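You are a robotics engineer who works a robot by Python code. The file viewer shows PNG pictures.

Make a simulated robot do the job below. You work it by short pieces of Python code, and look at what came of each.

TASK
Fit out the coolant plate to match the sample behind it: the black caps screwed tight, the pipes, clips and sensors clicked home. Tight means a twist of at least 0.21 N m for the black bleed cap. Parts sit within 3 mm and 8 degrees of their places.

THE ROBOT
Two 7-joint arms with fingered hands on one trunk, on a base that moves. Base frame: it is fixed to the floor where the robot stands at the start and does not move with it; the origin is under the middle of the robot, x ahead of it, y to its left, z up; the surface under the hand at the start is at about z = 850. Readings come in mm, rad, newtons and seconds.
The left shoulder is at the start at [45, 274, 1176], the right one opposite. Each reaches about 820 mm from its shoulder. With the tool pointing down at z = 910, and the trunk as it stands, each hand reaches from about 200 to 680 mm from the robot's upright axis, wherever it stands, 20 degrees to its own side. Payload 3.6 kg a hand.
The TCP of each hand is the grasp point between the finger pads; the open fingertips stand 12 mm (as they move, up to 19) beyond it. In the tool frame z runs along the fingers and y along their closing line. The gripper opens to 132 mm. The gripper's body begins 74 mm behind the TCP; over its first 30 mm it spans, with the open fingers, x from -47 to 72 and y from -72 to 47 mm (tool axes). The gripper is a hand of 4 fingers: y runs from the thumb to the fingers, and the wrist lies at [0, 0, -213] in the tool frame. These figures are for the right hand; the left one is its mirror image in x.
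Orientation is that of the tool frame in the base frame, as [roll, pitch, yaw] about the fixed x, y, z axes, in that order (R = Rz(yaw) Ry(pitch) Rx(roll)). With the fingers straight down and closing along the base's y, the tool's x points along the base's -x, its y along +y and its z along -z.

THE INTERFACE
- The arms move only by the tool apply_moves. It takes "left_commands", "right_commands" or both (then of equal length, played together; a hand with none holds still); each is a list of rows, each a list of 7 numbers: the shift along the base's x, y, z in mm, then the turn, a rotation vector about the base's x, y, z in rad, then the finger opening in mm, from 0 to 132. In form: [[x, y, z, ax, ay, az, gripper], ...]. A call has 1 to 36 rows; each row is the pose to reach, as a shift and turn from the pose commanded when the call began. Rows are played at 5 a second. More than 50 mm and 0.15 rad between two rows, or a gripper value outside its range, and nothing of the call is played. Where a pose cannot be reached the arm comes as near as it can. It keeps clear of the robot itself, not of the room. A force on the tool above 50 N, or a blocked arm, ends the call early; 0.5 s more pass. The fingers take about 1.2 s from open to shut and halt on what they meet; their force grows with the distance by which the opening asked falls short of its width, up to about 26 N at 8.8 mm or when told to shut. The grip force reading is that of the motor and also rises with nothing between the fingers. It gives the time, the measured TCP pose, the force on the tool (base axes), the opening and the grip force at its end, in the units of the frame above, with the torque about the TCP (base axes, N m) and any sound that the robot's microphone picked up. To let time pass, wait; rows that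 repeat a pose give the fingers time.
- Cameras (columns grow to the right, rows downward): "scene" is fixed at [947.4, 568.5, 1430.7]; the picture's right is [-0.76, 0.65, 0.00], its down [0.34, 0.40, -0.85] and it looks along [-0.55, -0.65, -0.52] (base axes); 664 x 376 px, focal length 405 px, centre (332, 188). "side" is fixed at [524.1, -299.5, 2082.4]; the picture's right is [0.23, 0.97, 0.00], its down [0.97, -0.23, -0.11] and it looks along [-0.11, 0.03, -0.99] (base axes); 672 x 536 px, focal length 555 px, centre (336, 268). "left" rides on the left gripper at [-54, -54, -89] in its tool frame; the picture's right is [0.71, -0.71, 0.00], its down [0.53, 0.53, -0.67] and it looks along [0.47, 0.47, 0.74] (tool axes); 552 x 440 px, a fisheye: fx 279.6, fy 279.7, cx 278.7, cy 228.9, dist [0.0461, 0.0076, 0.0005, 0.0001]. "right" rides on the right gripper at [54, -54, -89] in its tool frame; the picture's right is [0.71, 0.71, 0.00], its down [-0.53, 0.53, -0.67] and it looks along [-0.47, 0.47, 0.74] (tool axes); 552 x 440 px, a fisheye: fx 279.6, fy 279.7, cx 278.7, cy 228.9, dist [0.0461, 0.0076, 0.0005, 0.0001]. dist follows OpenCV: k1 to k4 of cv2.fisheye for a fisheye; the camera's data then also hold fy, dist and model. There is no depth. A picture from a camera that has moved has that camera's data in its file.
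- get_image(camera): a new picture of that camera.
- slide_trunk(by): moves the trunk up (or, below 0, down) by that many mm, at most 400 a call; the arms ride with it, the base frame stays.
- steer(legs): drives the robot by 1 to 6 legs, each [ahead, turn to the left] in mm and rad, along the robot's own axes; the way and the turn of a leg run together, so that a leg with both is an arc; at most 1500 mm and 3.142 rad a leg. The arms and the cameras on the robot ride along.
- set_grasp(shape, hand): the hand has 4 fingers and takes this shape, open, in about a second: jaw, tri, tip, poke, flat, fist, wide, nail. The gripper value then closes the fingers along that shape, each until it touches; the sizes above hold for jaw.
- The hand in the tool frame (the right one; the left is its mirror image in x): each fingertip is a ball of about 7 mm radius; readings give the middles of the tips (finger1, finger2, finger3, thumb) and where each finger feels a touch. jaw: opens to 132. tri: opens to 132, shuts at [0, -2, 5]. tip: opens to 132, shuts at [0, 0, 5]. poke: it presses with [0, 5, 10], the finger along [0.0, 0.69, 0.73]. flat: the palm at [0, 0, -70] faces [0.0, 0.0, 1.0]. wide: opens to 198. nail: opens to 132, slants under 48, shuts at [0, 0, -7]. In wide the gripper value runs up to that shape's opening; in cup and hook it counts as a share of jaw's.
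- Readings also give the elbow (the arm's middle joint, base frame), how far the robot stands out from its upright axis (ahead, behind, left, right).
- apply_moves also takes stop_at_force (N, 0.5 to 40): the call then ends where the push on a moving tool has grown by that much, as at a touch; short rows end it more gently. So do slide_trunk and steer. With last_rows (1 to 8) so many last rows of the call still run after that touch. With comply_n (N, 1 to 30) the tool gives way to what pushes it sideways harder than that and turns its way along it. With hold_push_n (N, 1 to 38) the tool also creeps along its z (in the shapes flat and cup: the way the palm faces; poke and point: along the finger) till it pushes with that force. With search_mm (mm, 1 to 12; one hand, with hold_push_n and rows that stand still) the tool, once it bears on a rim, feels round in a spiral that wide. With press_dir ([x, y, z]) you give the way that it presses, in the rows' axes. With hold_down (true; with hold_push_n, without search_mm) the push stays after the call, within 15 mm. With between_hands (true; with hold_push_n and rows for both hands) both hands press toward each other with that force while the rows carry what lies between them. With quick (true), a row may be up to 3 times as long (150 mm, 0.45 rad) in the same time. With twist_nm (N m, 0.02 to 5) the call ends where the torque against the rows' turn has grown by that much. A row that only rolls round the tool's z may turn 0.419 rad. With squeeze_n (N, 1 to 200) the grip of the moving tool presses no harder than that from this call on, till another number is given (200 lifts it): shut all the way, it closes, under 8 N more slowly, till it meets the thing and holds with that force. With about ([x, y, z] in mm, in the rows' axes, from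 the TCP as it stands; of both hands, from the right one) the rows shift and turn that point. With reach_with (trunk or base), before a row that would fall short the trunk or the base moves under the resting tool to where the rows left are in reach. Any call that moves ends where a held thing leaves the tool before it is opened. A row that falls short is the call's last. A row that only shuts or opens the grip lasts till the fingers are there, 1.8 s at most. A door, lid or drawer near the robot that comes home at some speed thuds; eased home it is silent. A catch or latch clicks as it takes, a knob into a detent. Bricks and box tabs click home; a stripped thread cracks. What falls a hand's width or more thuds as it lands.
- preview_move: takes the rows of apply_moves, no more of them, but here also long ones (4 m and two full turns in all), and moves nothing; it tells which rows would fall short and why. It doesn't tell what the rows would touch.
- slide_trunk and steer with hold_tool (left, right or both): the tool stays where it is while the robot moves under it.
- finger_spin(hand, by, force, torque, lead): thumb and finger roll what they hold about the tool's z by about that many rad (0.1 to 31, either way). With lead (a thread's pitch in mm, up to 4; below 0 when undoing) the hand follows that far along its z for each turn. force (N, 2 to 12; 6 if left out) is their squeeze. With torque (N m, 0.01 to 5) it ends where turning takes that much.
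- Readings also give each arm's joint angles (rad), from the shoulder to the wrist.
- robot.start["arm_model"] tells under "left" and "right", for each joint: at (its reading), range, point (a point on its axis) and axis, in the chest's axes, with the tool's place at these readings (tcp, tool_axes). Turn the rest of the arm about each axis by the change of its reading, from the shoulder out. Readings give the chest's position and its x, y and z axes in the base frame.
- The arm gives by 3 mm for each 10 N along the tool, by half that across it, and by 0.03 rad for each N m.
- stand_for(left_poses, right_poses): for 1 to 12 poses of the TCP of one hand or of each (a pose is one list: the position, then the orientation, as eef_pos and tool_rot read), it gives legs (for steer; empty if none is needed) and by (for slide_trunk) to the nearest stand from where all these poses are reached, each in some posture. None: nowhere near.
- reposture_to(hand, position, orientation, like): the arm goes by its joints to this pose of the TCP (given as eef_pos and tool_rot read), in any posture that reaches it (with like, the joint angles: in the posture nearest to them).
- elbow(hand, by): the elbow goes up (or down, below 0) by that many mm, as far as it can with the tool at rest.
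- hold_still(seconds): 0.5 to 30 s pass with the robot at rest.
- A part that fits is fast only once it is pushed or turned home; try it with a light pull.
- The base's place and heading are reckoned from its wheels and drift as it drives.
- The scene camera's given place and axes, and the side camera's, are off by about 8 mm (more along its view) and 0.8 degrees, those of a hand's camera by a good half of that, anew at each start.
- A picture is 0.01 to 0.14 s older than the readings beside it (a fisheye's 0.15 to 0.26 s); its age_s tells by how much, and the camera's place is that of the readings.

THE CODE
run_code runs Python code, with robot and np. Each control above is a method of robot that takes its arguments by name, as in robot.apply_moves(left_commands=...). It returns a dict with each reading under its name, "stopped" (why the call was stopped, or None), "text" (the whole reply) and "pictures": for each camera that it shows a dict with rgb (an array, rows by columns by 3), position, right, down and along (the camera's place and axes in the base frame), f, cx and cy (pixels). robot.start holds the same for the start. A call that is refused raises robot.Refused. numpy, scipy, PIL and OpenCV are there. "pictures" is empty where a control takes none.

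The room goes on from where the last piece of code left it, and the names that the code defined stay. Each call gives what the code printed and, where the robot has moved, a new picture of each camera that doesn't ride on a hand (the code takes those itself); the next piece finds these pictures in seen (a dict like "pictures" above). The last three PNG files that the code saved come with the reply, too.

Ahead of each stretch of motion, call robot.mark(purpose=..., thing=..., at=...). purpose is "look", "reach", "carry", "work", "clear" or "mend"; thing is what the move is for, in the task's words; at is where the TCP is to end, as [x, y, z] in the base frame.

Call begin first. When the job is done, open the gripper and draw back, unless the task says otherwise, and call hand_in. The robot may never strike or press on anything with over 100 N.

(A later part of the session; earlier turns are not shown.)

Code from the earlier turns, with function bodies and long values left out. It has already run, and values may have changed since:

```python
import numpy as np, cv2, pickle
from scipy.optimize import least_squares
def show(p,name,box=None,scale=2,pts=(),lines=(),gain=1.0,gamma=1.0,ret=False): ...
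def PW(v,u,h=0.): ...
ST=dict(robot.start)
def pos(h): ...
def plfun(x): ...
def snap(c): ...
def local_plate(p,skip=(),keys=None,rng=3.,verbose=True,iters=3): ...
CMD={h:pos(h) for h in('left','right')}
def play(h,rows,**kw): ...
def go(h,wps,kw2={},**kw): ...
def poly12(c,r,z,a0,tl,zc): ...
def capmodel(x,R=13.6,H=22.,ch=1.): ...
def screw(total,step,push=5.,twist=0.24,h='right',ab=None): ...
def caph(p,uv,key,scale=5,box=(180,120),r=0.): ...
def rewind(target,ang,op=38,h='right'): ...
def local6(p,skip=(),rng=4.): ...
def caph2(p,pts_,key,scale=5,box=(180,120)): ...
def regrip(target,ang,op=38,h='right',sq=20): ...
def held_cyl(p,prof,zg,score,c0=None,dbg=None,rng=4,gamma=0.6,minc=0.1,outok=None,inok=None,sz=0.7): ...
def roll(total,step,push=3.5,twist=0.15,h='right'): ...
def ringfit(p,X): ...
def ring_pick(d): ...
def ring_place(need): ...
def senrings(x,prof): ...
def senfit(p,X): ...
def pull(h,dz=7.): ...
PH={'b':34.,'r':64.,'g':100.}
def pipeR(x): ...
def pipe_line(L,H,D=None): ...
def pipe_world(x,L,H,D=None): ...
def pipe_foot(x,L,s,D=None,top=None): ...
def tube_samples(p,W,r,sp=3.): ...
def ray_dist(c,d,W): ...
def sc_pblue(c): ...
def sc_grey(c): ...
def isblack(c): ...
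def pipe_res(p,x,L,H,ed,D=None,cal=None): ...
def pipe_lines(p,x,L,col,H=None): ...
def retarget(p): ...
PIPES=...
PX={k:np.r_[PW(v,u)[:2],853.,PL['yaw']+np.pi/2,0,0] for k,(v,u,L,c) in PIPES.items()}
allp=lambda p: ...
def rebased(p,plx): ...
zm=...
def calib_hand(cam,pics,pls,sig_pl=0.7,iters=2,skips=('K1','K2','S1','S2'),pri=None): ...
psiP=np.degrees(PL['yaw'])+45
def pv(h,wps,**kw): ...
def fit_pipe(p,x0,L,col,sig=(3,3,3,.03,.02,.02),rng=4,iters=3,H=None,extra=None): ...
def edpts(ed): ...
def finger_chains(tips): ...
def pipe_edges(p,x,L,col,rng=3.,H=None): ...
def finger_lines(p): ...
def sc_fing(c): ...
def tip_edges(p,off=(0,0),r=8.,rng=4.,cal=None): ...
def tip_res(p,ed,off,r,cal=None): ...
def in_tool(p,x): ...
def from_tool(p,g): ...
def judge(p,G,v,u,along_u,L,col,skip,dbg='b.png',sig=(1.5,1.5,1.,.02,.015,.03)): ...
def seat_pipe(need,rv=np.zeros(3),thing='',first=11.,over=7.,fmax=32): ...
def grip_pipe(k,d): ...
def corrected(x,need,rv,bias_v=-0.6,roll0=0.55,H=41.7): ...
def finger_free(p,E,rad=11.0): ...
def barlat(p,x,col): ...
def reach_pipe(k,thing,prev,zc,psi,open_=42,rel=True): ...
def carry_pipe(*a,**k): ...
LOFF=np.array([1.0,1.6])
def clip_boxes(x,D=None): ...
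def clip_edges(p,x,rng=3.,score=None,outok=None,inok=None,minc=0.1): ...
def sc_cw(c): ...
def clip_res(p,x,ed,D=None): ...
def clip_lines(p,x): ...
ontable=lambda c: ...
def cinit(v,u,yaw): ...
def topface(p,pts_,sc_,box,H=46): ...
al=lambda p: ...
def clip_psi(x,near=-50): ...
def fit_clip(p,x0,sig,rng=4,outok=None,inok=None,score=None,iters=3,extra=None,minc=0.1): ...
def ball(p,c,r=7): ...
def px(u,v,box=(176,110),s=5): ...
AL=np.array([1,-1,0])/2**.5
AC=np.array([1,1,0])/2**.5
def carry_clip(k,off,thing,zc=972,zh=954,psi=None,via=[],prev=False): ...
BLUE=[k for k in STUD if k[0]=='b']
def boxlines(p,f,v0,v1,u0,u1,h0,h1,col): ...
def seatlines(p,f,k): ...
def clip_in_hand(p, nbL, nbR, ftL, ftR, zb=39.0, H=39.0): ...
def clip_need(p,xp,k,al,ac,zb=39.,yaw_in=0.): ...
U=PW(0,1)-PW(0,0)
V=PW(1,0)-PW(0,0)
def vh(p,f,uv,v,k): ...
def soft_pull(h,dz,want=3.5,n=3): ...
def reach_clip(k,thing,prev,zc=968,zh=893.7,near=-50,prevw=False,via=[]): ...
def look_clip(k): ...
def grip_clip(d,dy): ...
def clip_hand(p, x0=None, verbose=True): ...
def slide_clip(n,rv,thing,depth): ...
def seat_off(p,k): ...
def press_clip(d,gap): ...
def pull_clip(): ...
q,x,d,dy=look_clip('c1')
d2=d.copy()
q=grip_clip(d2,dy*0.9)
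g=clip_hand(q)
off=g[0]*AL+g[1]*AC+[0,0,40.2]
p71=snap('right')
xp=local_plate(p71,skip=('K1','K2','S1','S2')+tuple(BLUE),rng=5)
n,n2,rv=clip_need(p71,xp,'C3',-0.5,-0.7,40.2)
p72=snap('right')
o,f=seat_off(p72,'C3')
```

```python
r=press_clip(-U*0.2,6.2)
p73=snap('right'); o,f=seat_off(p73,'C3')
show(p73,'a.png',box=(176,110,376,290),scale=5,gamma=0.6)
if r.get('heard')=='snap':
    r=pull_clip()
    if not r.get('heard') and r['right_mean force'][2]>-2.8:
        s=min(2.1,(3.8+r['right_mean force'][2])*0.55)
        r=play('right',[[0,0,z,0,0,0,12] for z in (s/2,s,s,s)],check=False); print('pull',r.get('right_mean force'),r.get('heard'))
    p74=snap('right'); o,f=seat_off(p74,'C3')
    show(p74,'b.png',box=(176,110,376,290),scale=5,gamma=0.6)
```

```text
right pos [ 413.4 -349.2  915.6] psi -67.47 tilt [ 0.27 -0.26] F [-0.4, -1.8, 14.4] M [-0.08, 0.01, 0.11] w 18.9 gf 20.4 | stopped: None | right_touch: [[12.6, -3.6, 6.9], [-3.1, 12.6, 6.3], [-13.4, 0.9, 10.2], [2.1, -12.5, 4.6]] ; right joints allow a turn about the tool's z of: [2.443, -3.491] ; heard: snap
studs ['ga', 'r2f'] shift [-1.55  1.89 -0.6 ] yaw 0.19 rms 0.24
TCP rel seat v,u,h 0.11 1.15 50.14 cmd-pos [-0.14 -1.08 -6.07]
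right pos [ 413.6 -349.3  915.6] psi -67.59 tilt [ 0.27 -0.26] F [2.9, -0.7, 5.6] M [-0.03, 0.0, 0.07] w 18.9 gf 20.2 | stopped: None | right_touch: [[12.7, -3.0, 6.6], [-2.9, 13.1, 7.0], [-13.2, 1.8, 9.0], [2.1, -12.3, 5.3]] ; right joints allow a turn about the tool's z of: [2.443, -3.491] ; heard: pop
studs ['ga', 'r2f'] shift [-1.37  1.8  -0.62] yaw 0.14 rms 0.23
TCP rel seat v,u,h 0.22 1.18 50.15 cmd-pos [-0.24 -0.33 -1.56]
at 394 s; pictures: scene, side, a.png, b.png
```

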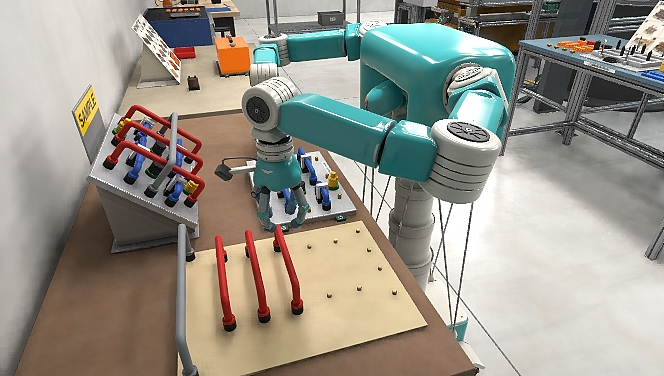

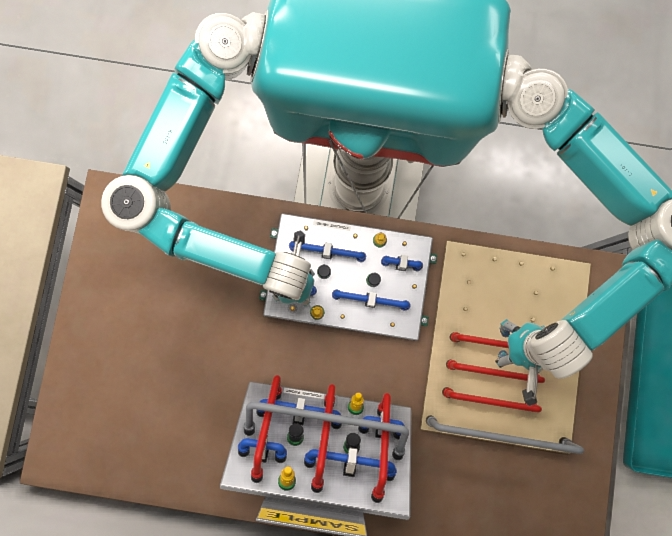

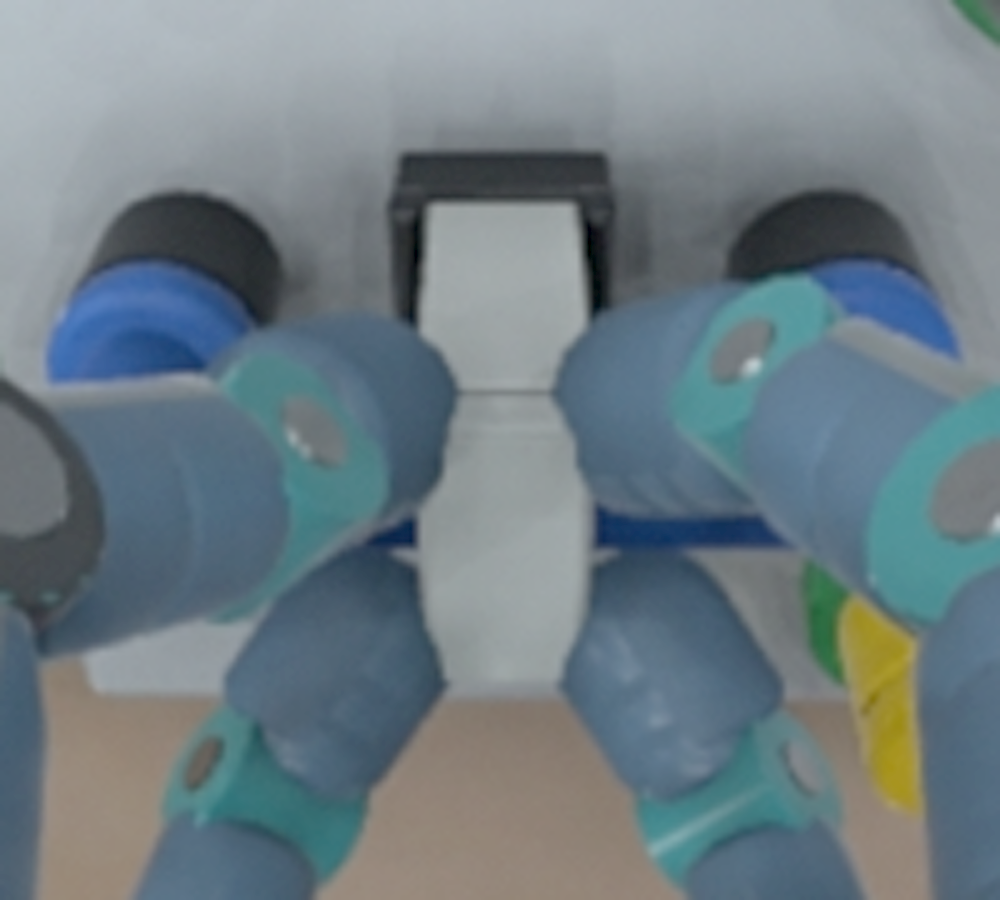

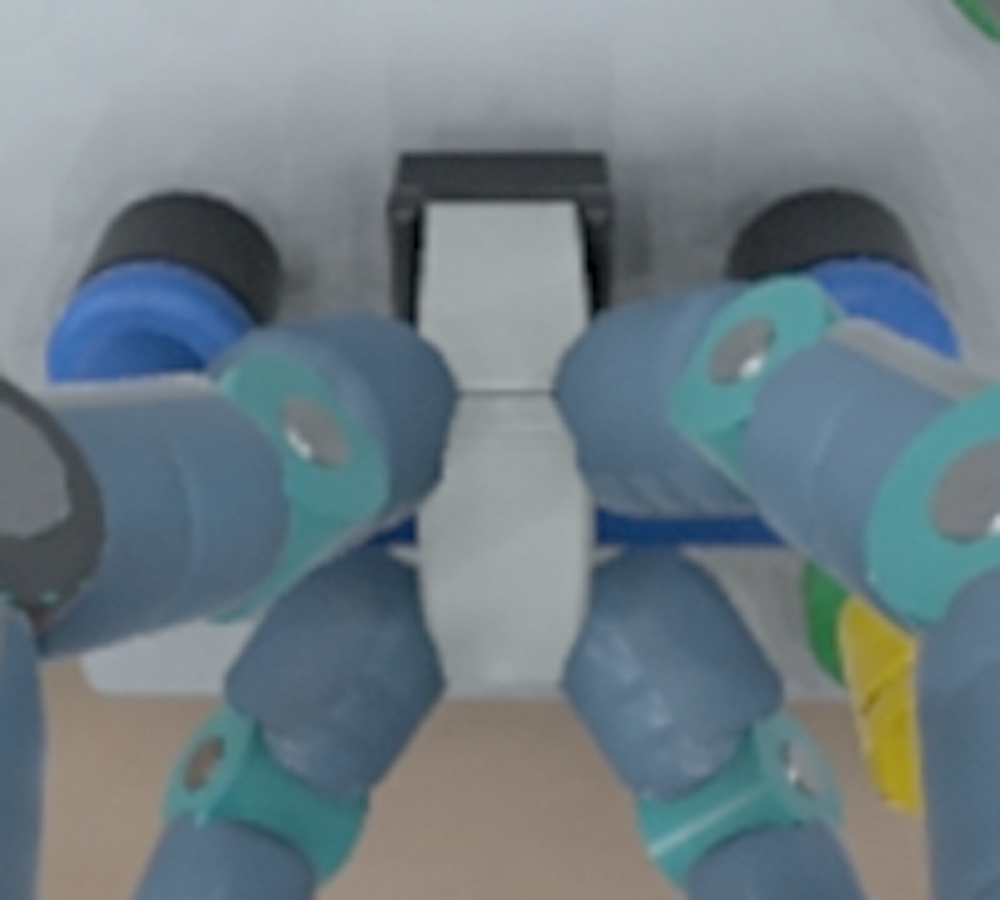

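```python
robot.mark(purpose='mend',thing='fourth clip',at=list(pos('right')))
z0=CMD['right'][2]; zh=915.8; print(CMD['right'])
zs=zh+np.array([3,8,12,8,4,1.5,0,-1.5,-3,-4.5,-6,-7.5])
r=play('right',[[*((U[:2]*(-0.3)+V[:2]*0.2)*min(1,(i+1)/3)),z-z0,0,0,0.007*min(1,(i+1)/3),12] for i,z in enumerate(zs)],stop_at_force=28,check=False)
print(r.get('heard'), CMD['right'])
def pull_clip2(extra=5.2):
    dz=(ST['right_contact_force'][2]-3)*0.4; d=U*0.4
    rows=[[0,0,0,0,0,0,12]]*2+[[d[0]*a,d[1]*a,dz*a,0,0,0,12] for a in (0.4,0.8)]+[[d[0],d[1],dz+z,0,0,0,12] for z in (0.5,2,3.3,extra-0.8,extra,extra,extra)]
    r=play('right',rows,squeeze_n=3,check=False); print('pull',r.get('right_mean force'),r.get('heard')); return r
if r.get('heard')=='snap':
    robot.mark(purpose='work',thing='fourth clip',at=list(pos('right')+[0,0,2]))
    r=pull_clip2()
p75=snap('right'); o,f=seat_off(p75,'C3')
show(p75,'b.png',box=(176,110,376,290),scale=5,gamma=0.6)
```

```text
[ 413.36154011 -349.63391465  914.03606   ]
right pos [ 413.4 -349.4  915.5] psi -67.13 tilt [ 0.56 -0.07] F [-1.2, -0.8, 16.7] M [-0.01, -0.04, 0.04] w 18.9 gf 20.6 | stopped: None | right_touch: [[13.5, -2.7, 6.2], [-2.7, 13.3, 6.6], [-13.0, 2.2, 9.0], [2.3, -12.0, 4.6]] ; right joints allow a turn about the tool's z of: [2.443, -3.491] ; heard: snap
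snap [ 413.47665263 -349.7752122   908.957     ]
right pos [ 414.3 -350.7  919.1] psi -67.07 tilt [ 0.01 -0.12] F [-0.4, -0.9, -4.8] M [0.01, 0.0, 0.0] w 18.9 gf 2.6 | stopped: None | right_touch: [[13.3, -2.3, 6.5], [-2.2, 13.1, 4.4], [-13.2, 3.6, 4.9], [2.4, -12.8, 5.8]] ; right joints allow a turn about the tool's z of: [2.443, -3.491]
pull [0.34, -0.94, -3.55] None
studs ['ga', 'r2f'] shift [-0.34  0.98  1.16] yaw 0.11 rms 0.22
TCP rel seat v,u,h 0.2 0.54 51.87 cmd-pos [-0.45  0.95  0.81]
at 400 s; pictures: scene, side, b.png
```

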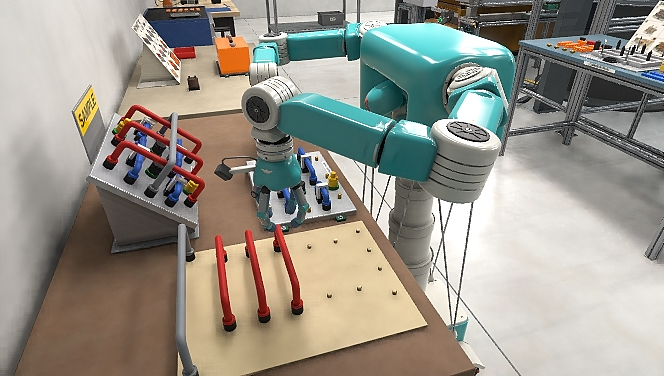

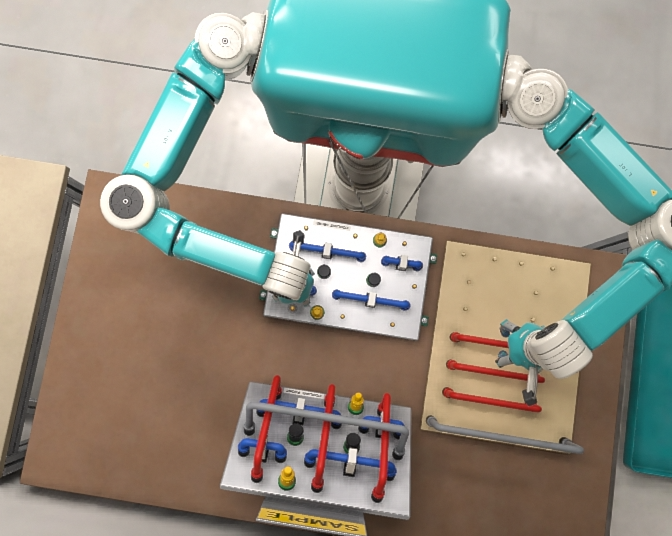

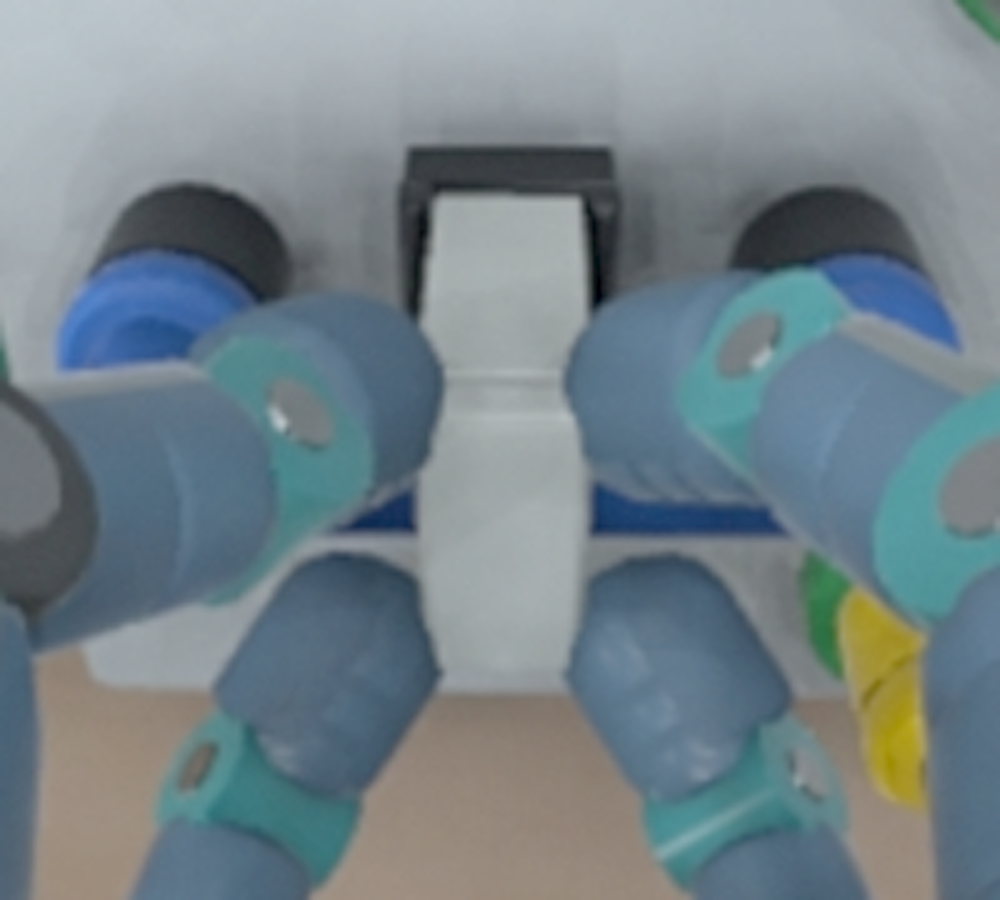

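```python
park=np.r_[PW(-40,-370)[:2],1010.]
robot.mark(purpose='clear',thing='fourth clip',at=list(park))
play('right',[[0,0,0,0,0,0,36]],check=False)
p0=pos('right')
r=go('right',[[p0[0],p0[1],965],park],psi=-55,grip=42,turn=(0.3,1),step=45)
print(PIPES, PX['rA'], psiP)
print(ST["left joints allow a turn about the tool's z of"])
for u in (-110,0,110):
    for ps in (psiP-90,psiP+90):
        c=PW(0,u); print(u,round(ps),pv('left',[[*PX['rA'][:2],925],[*PX['rA'][:2],1005],[c[0],c[1],1005],[c[0],c[1],930]],psi=ps,turn=(0.4,0.85),step=60,astep=0.2))
```

```text
right pos [ 414.4 -350.3  919.1] psi -67.07 tilt [ 0.01 -0.12] F [0.5, -0.6, 0.1] M [0.05, 0.04, -0.02] w 35.7 gf 0.0 | stopped: None | right joints allow a turn about the tool's z of: [2.443, -3.491] ; heard: pop
right pos [ 237.3 -561.7 1008.6] psi -54.98 tilt [ 0.09 -0.07] F [0.5, -0.3, -0.6] M [-0.02, -0.01, 0.02] w 39.0 gf 0.1 | stopped: None | right joints allow a turn about the tool's z of: [3.142, -2.793]
{'bsA': (-90, 278.7, 70, 'b'), 'bsB': (-90, 411.3, 70, 'b'), 'blA': (-30, 339.2, 150, 'b'), 'blB': (31, 341, 150, 'b'), 'rA': (96.7, 341, 180, 'r'), 'rB': (157, 340.5, 180, 'r'), 'rC': (214.3, 339.6, 180, 'r'), 'g': (279, 369, 290, 'g')} [630.78945768  43.87801465 857.26700167   1.18161389   0.
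   0.        ] 22.63771001710214
[2.967, -2.967]
-110 -67 every row is in reach
-110 113 every row is in reach
0 -67 every row is in reach
0 113 every row is in reach
110 -67 every row is in reach
110 113 every row is in reach
at 404 s; pictures: scene, side
```

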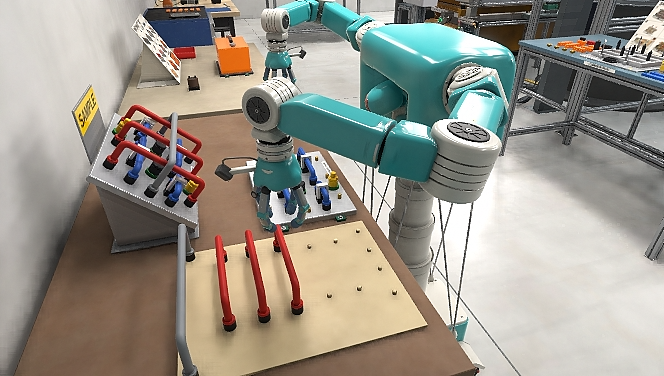

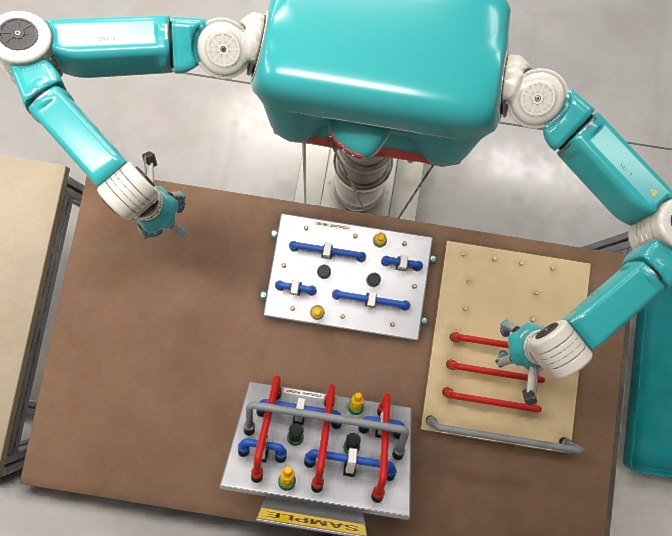

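```python
tg=np.array([413.2,-350.6,923.])
robot.mark(purpose='mend',thing='fourth clip',at=[413.2,-350.6,921.])
r=go('right',[[tg[0],tg[1],965],tg],psi=-67.2,grip=38,turn=(0.,0.7),step=45)
p76=snap('right'); o,f=seat_off(p76,'C3')
show(p76,'a.png',box=(176,110,376,290),scale=5,gamma=0.6)
```

```text
right pos [ 411.6 -349.8  922.8] psi -67.07 tilt [0.07 0.22] F [-0.2, 0.5, 0.3] M [0.0, 0.01, 0.03] w 37.3 gf 0.0 | stopped: None | right joints allow a turn about the tool's z of: [2.443, -3.491]
studs ['ga'] shift [-1.46  0.64  0.24] yaw -0.05 rms 0.24
TCP rel seat v,u,h -1.43 1.21 56.49 cmd-pos [ 1.12 -0.56  0.14]
at 407 s; pictures: scene, side, a.png
```

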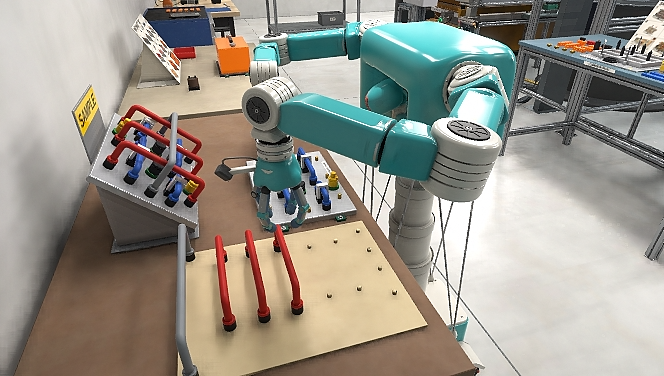

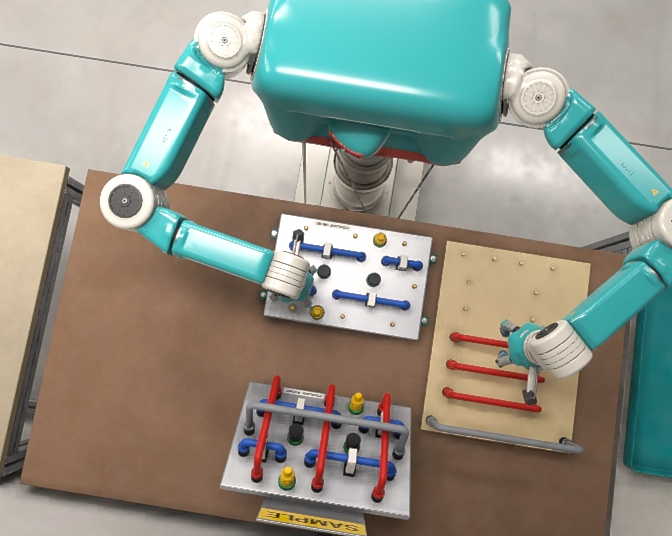

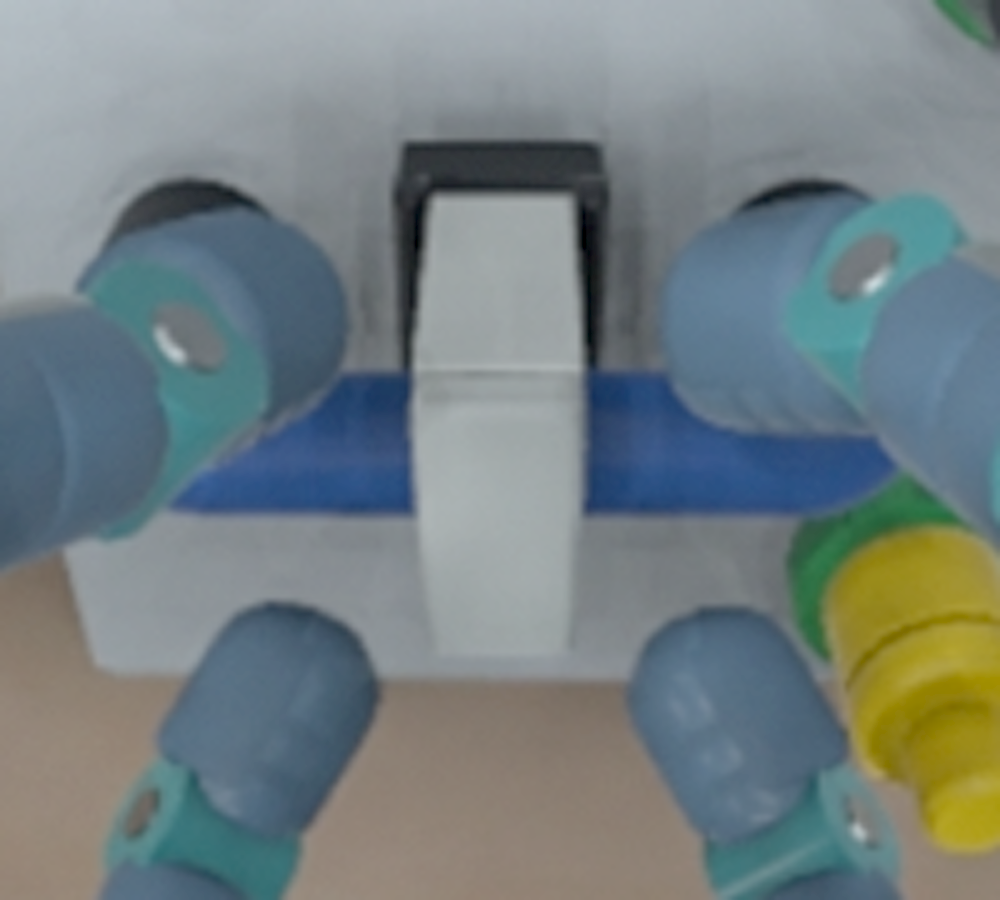

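```python
d=V*1.1-U*0.5+[0,0,-1.7]
r=play('right',[[*d,0,0,0,38],[*d,0,0,0,12]],squeeze_n=24,check=False)
p77=snap('right'); o,f=seat_off(p77,'C3'); g=clip_hand(p77)
show(p77,'a.png',box=(176,110,376,290),scale=5,gamma=0.6)
```

```text
right pos [ 412.8 -350.3  922. ] psi -67.07 tilt [0.07 0.22] F [0.3, -0.6, 0.7] M [-0.04, -0.01, -0.02] w 22.1 gf 24.3 | stopped: None | right_touch: [[12.2, -3.5, 5.8], [-3.4, 12.7, 6.0], [-12.8, 3.9, 8.2], [1.5, -11.4, 3.7]] ; right joints allow a turn about the tool's z of: [2.443, -3.491]
studs ['ga', 'r2f'] shift [-1.71  0.7   0.7 ] yaw 0.17 rms 0.28
TCP rel seat v,u,h -0.3 1.07 55.23 cmd-pos [ 0.52 -0.66 -0.53]
edges(5x) [203, 398, 681] [430, 580] along,across,zb [-0.58 -0.75 40.64] pitch -1.4 [ 0.03 -0.04  0.02 -0.  ]
at 408 s; pictures: scene, side, a.png
```

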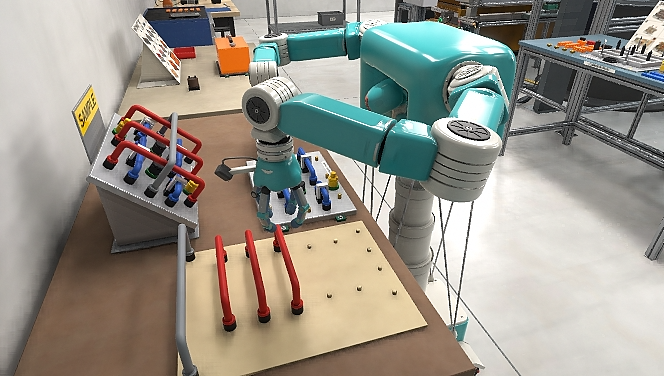

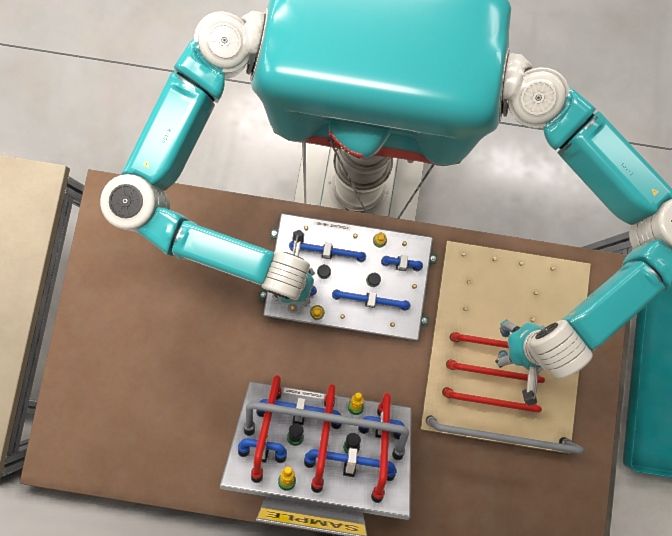

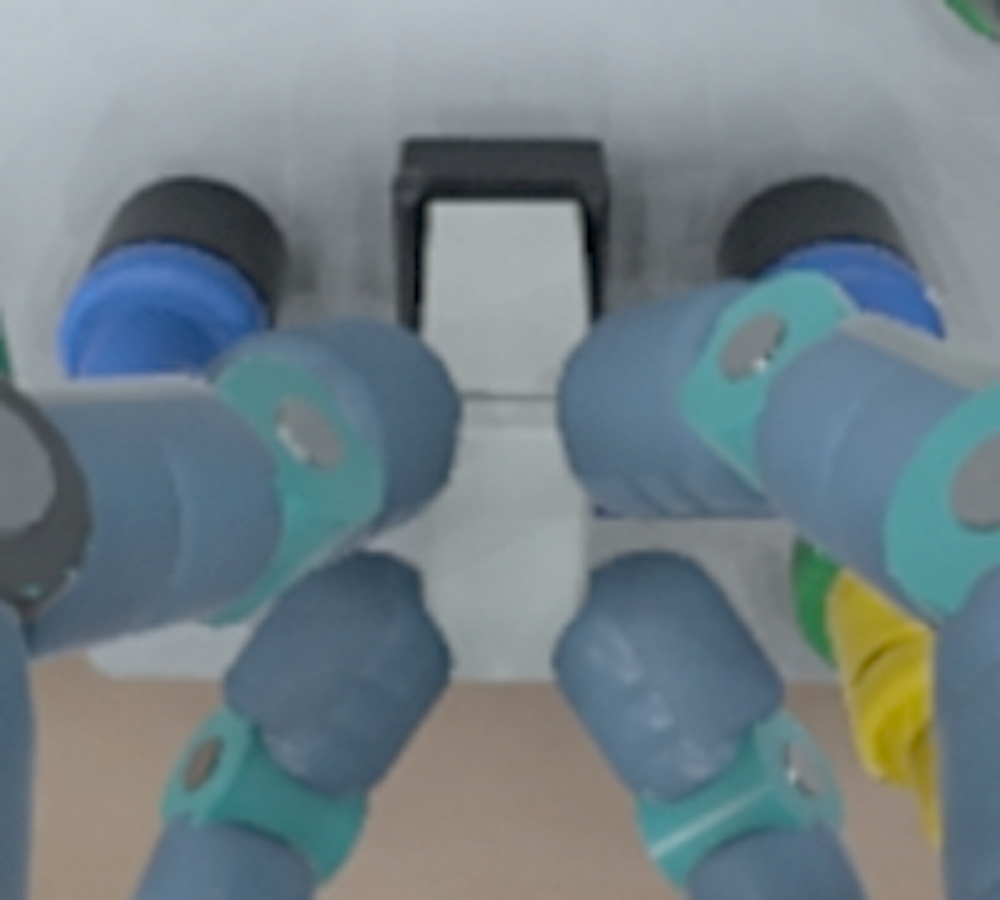

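```python
z0=CMD['right'][2]; zh=z0-5.0
zs=zh+np.array([9,13,9,5,2,0,-1.5,-3,-4.5,-6,-7.5])
r=play('right',[[*((U[:2]*(-0.3)+V[:2]*0.3)*min(1,(i+1)/2)),z-z0,0,0,0,12] for i,z in enumerate(zs)],stop_at_force=28,check=False)
print(r.get('heard'), CMD['right'])
if r.get('heard')=='snap':
    robot.mark(purpose='work',thing='fourth clip',at=list(pos('right')+[0,0,2]))
    r=pull_clip2(4.0)
p78=snap('right'); o,f=seat_off(p78,'C3')
show(p78,'b.png',box=(176,110,376,290),scale=5,gamma=0.6)
```

```text
right pos [ 412.6 -350.   917.4] psi -67.18 tilt [0.67 0.28] F [-2.4, 0.0, 19.6] M [0.03, -0.08, 0.02] w 22.2 gf 24.1 | stopped: None | right_touch: [[12.8, -3.0, 6.7], [-3.0, 12.6, 6.7], [-13.5, 3.2, 9.0], [1.9, -12.0, 4.2]] ; right joints allow a turn about the tool's z of: [2.443, -3.491] ; heard: snap
snap [ 413.32836257 -350.94514835  909.7336    ]
right pos [ 412.9 -350.1  918.2] psi -67.07 tilt [0.1  0.29] F [-2.6, 0.1, 0.2] M [-0.01, 0.02, 0.0] w 20.5 gf 3.3 | stopped: None | right_touch: [[13.6, -3.5, 5.4], [-2.6, 12.4, 5.1], [-11.9, 2.5, 4.8], [3.0, -12.5, 4.8]] ; right joints allow a turn about the tool's z of: [2.443, -3.491]
pull [-1.91, 0.18, 1.19] None
studs ['ga', 'r2f'] shift [-1.2   1.47 -0.13] yaw 0.12 rms 0.22
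TCP rel seat v,u,h -0.36 0.43 52.27 cmd-pos [ 0.52 -0.34  1.5 ]
at 413 s; pictures: scene, side, b.png
```

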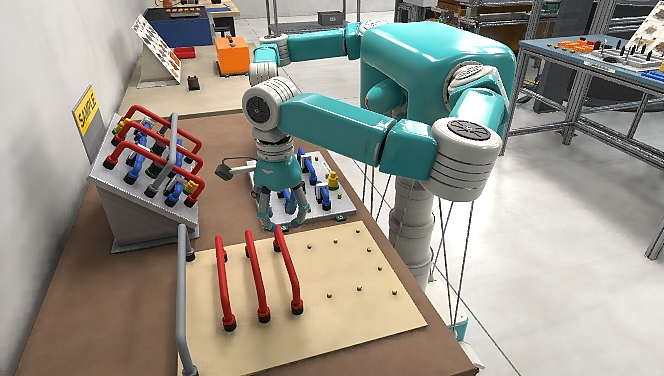

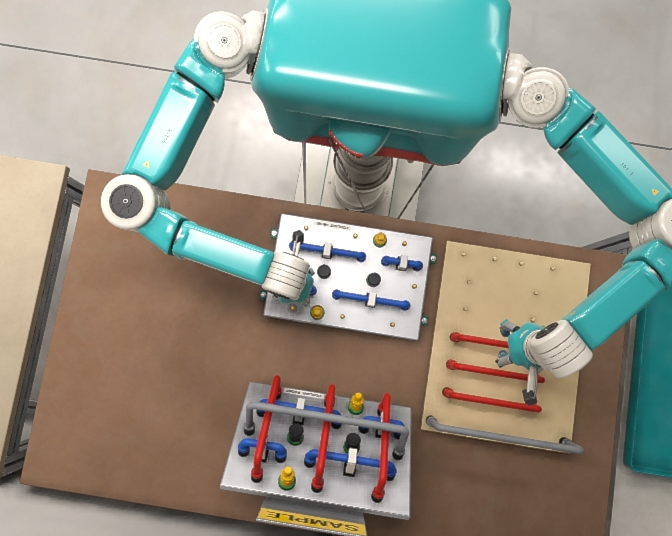

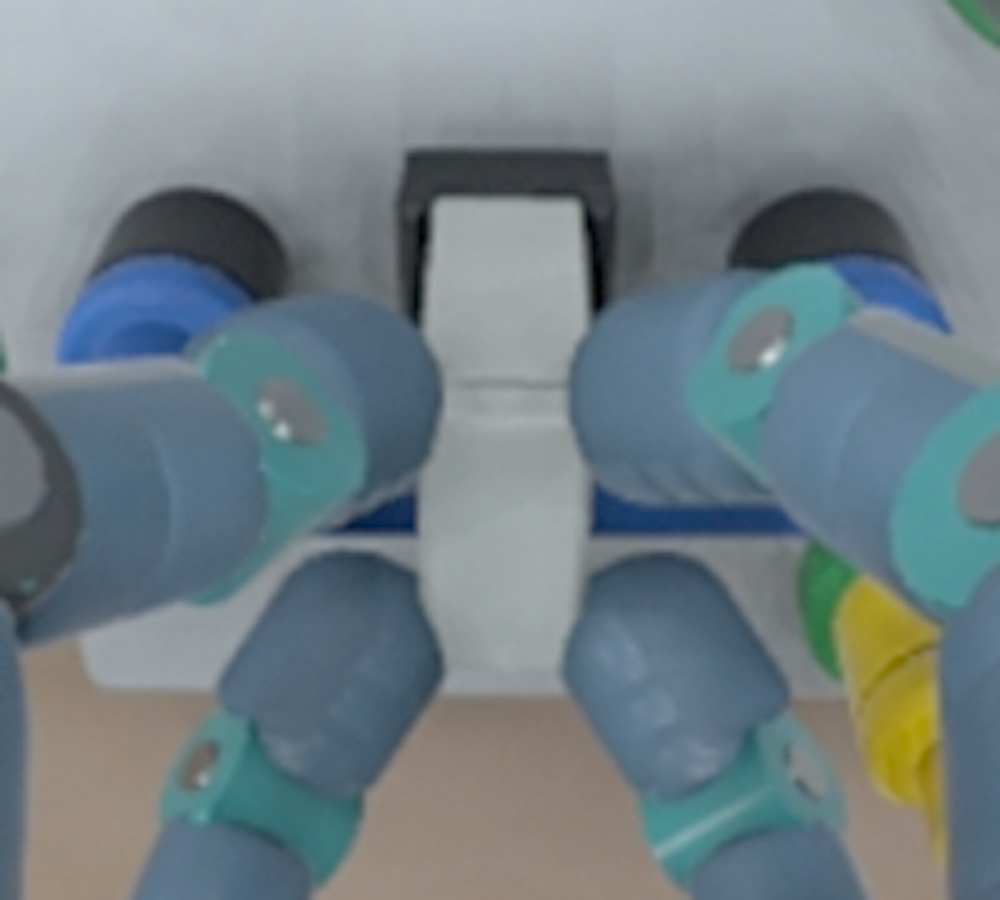

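```python
r=play('right',[[0,0,z,0,0,0,12] for z in (0.8,1.5,1.5,1.5)],check=False); print('pull',r.get('right_mean force'),r.get('heard'))
if r['right_mean force'][2]>-1.8 and not r.get('heard'):
    r=play('right',[[0,0,z,0,0,0,12] for z in (0.9,0.9,0.9)],check=False); print('pull',r.get('right_mean force'),r.get('heard'))
p79=snap('right'); o,f=seat_off(p79,'C3')
show(p79,'b.png',box=(176,110,376,290),scale=5,gamma=0.6)
```

```text
right pos [ 413.2 -350.5  918.7] psi -67.07 tilt [0.1  0.29] F [-2.0, 1.6, -2.4] M [-0.02, 0.02, 0.0] w 20.6 gf 2.7 | stopped: None | right_touch: [[14.1, -3.3, 4.7], [-3.0, 13.5, 4.8], [-13.8, 3.1, 4.5], [3.1, -13.5, 4.9]] ; right joints allow a turn about the tool's z of: [2.443, -3.491]
pull [-2.28, 1.17, -2.57] None
studs ['ga', 'r2f'] shift [-1.09  1.17 -0.3 ] yaw 0.14 rms 0.21
TCP rel seat v,u,h -0.19 0.39 52.93 cmd-pos [ 0.25 -0.03  1.97]
at 414 s; pictures: scene, side, b.png
```

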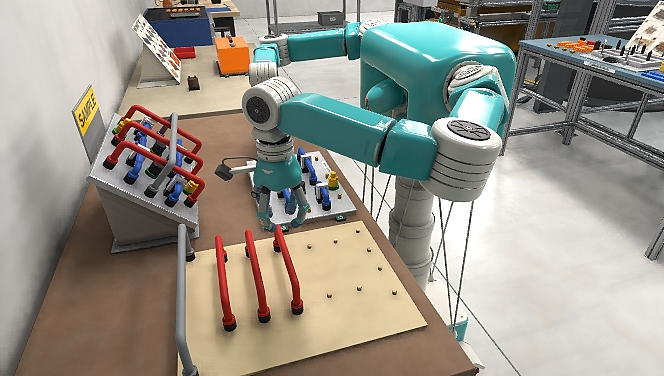

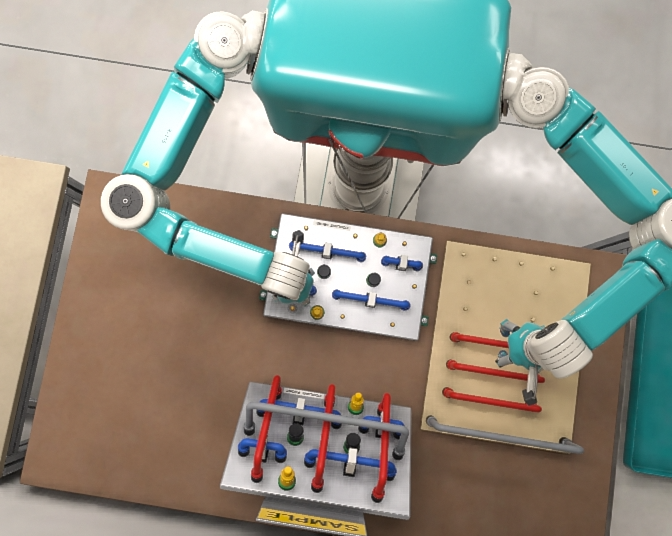

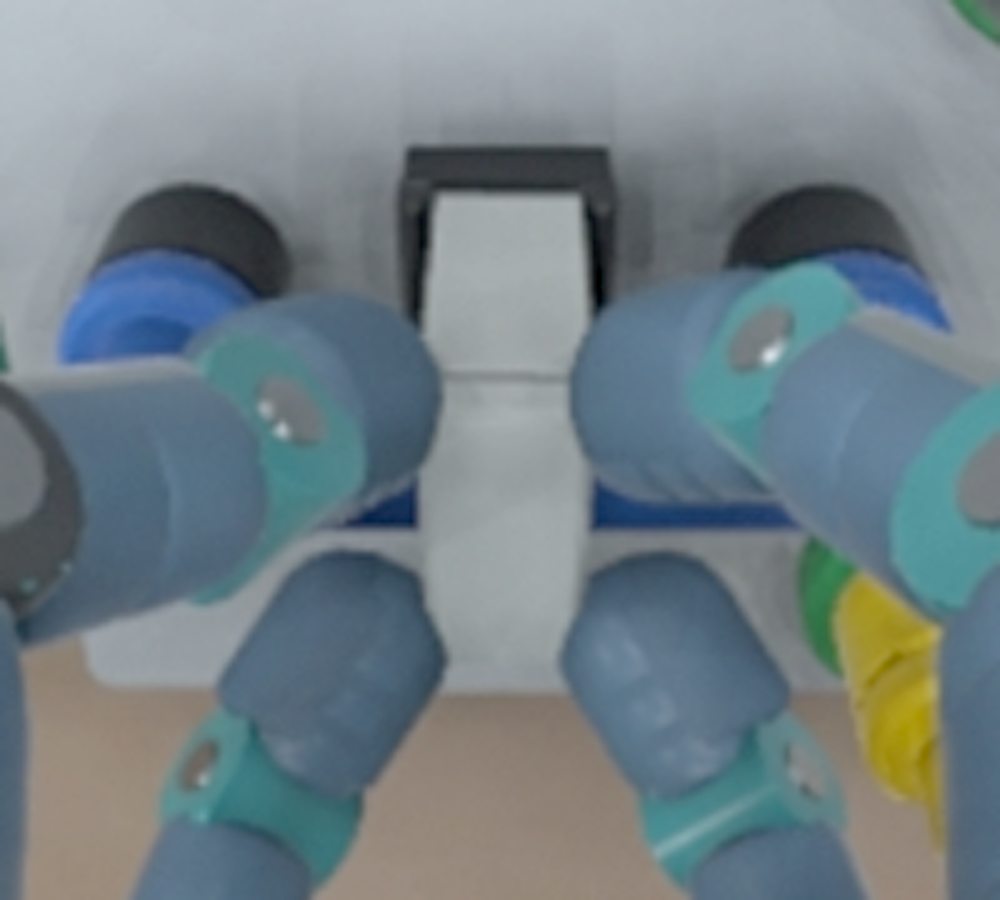

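```python
robot.mark(purpose='clear',thing='fourth clip',at=list(park))
r=play('right',[[0,0,-1.5,0,0,0,12],[0,0,-3,0,0,0,12],[0,0,-3,0,0,0,36]],check=False)
print('heard:',r.get('heard'))
p80=snap('right'); show(p80,'b.png',box=(176,110,376,290),scale=5,gamma=0.6)
if not r.get('heard'):
    p0=pos('right')
    r=go('right',[[p0[0],p0[1],965],park],psi=-55,grip=42,turn=(0.3,1),step=45); print('heard:',r.get('heard'))
```

```text
right pos [ 413.8 -350.9  918.3] psi -67.18 tilt [0.15 0.19] F [-0.4, 0.0, -0.3] M [0.01, 0.02, 0.04] w 35.6 gf 0.1 | stopped: None | right joints allow a turn about the tool's z of: [2.443, -3.491]
heard: None
right pos [ 234.1 -561.2 1010. ] psi -54.98 tilt [-0.18 -0.2 ] F [0.2, -1.2, -0.2] M [0.03, 0.01, 0.03] w 40.0 gf 0.2 | stopped: None | right joints allow a turn about the tool's z of: [2.967, -2.793]
heard: None
at 418 s; pictures: scene, side, b.png
```

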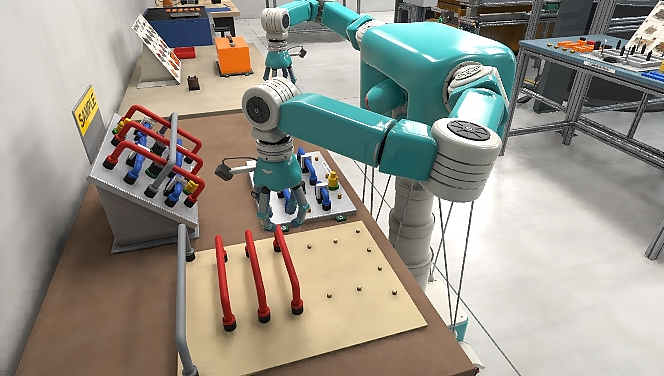

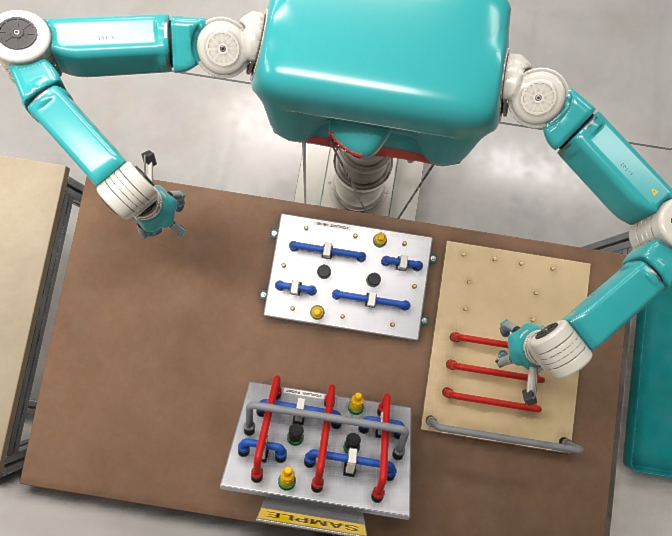

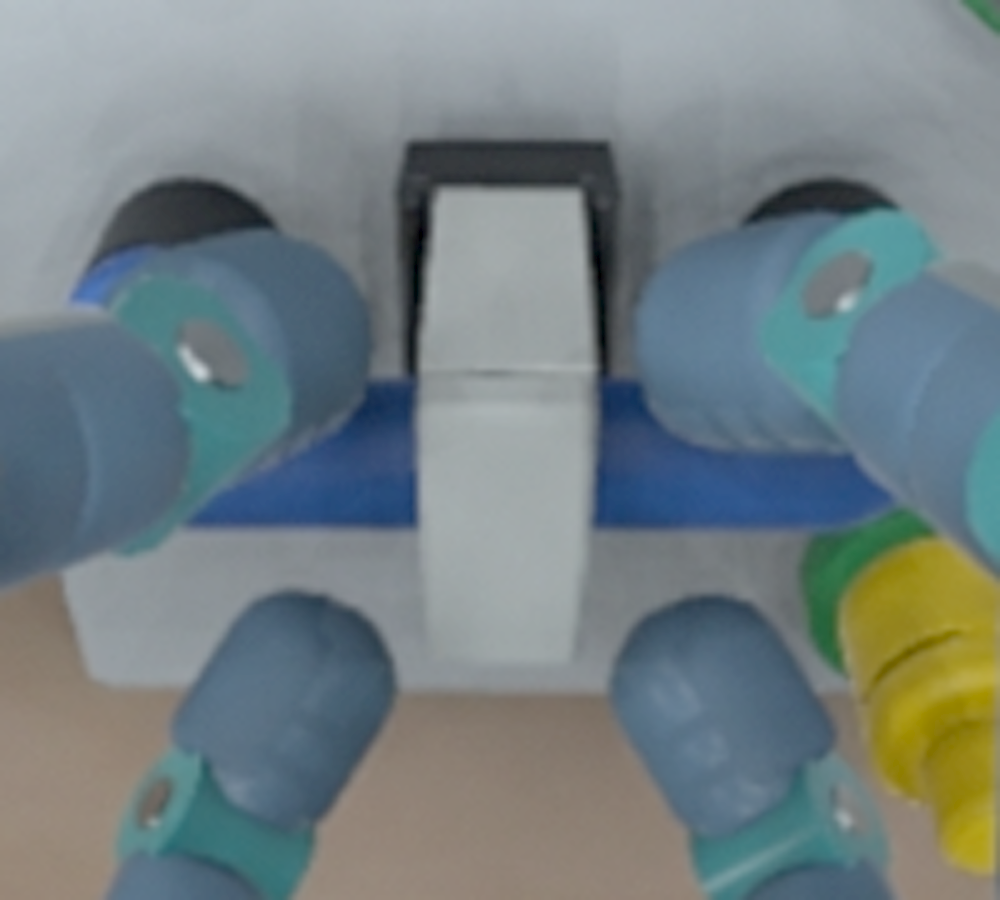

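```python
def look_pipe(k):
    L,col=PIPES[k][2:]; z=zm+PH[col]+3.5
    q=snap('left'); xb=PX[k]+np.r_[LOFF,-0.8,0,0,0]
    E=pipe_edges(q,xb,L,col,rng=5)[0]; ed0=(E,[(np.zeros((0,2)),)*2]*2)
    s=least_squares(lambda d:np.r_[pipe_res(q,xb+np.r_[d,0,0,0,0],L,PH[col],ed0),d/1.],np.zeros(2),loss='soft_l1')
    show(q,'c.png',scale=2,lines=pipe_lines(q,xb+np.r_[s.x,0,0,0,0],L,col),pts=list(E))
    d=np.r_[xb[:2]+s.x,z]-pos('left'); d[2]=z-0.5*(pos('left')[2]+CMD['left'][2]); print('bar fit',s.x.round(2),len(E),'to grasp',d.round(2)); return q,d
X=PX['rA'][:2]+LOFF; z=zm+PH['r']+3.5
robot.mark(purpose='reach',thing='first red pipe',at=[*X,z])
r=go('left',[[*X,z+3]],psi=psiP,grip=42,step=40)
q,d=look_pipe('rA')
```

```text
left pos [630.8  46.4 928.2] psi 22.44 tilt [-0.15  0.22] F [0.7, -0.4, 0.3] M [-0.01, 0.0, 0.0] w 42.0 gf 0.0 | stopped: None | left joints allow a turn about the tool's z of: [2.967, -2.967]
bar fit [0.68 0.63] 103 to grasp [ 1.67 -0.3  -3.42]
at 419 s; pictures: scene, side, c.png
```

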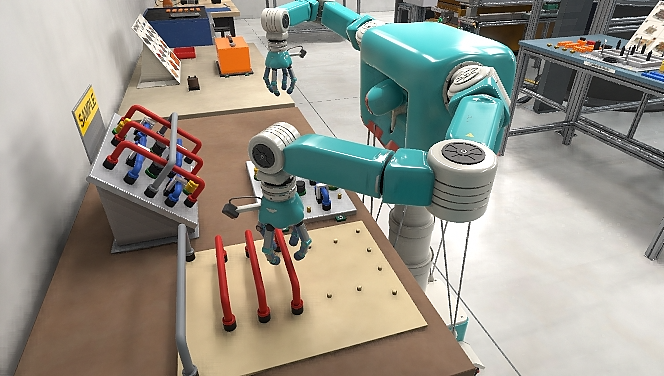

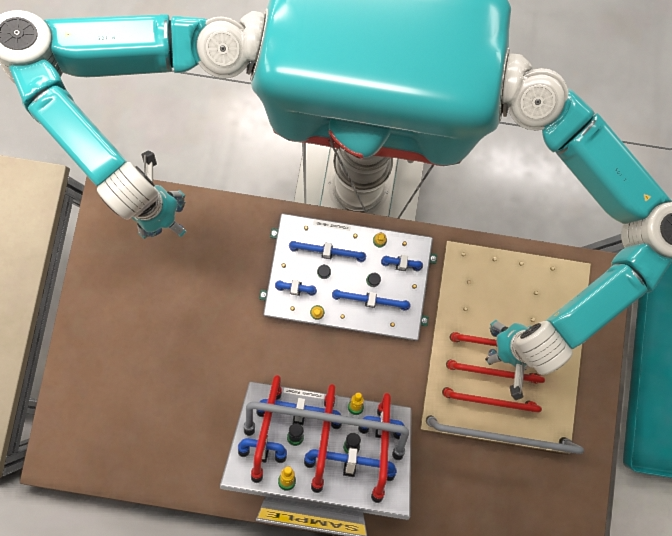

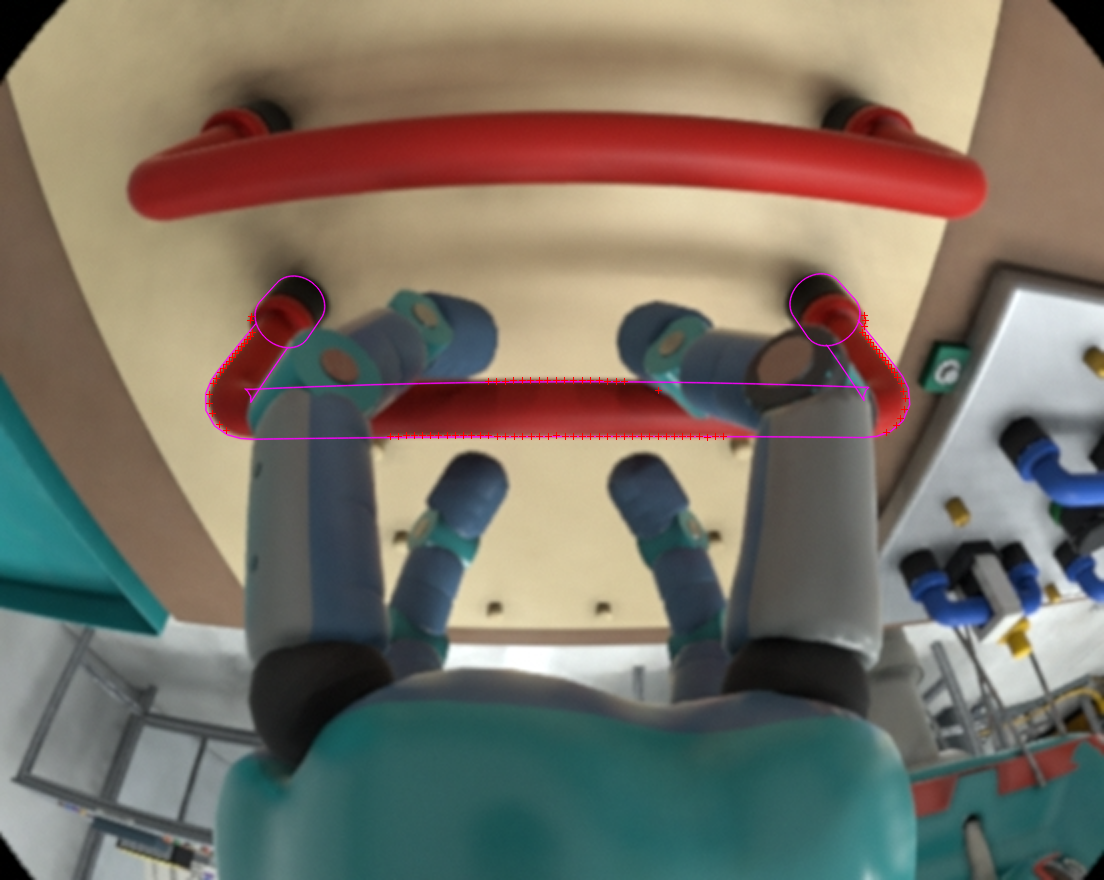

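```python
q,G=grip_pipe('rA',d)
print(ST['left_touch'],ST['left_width'],ST['left_finger_force'])
```

```text
left pos [632.   46.2 924.5] psi 22.44 tilt [-0.06  0.14] F [0.8, -0.2, 0.4] M [0.01, -0.03, 0.01] w 21.5 gf 25.8 | stopped: None | left_touch: [[-10.9, 2.4, 1.4], [-2.7, 12.4, 0.9], [12.5, -2.0, 1.9], [2.2, -11.2, 3.8]] ; left joints allow a turn about the tool's z of: [2.967, -2.967]
[[-14.1, -0.3, 2.7], [-0.7, 15.2, 4.0], [14.9, 0.1, 2.9], [0.2, -12.6, 3.6]]
pipe fit [-0.83  2.46  2.74] [-0.07 -0.49  1.53] n 83 [30, 35] sd [0.15 0.21 0.18] [0.19 0.28 0.21]
in tool [ 0.3   1.84 64.5 ]
[[-10.9, 2.4, 1.4], [-2.7, 12.4, 0.9], [12.5, -2.0, 1.9], [2.2, -11.2, 3.8]] 21.5 25.8
at 420 s; pictures: scene, side, a.png
```

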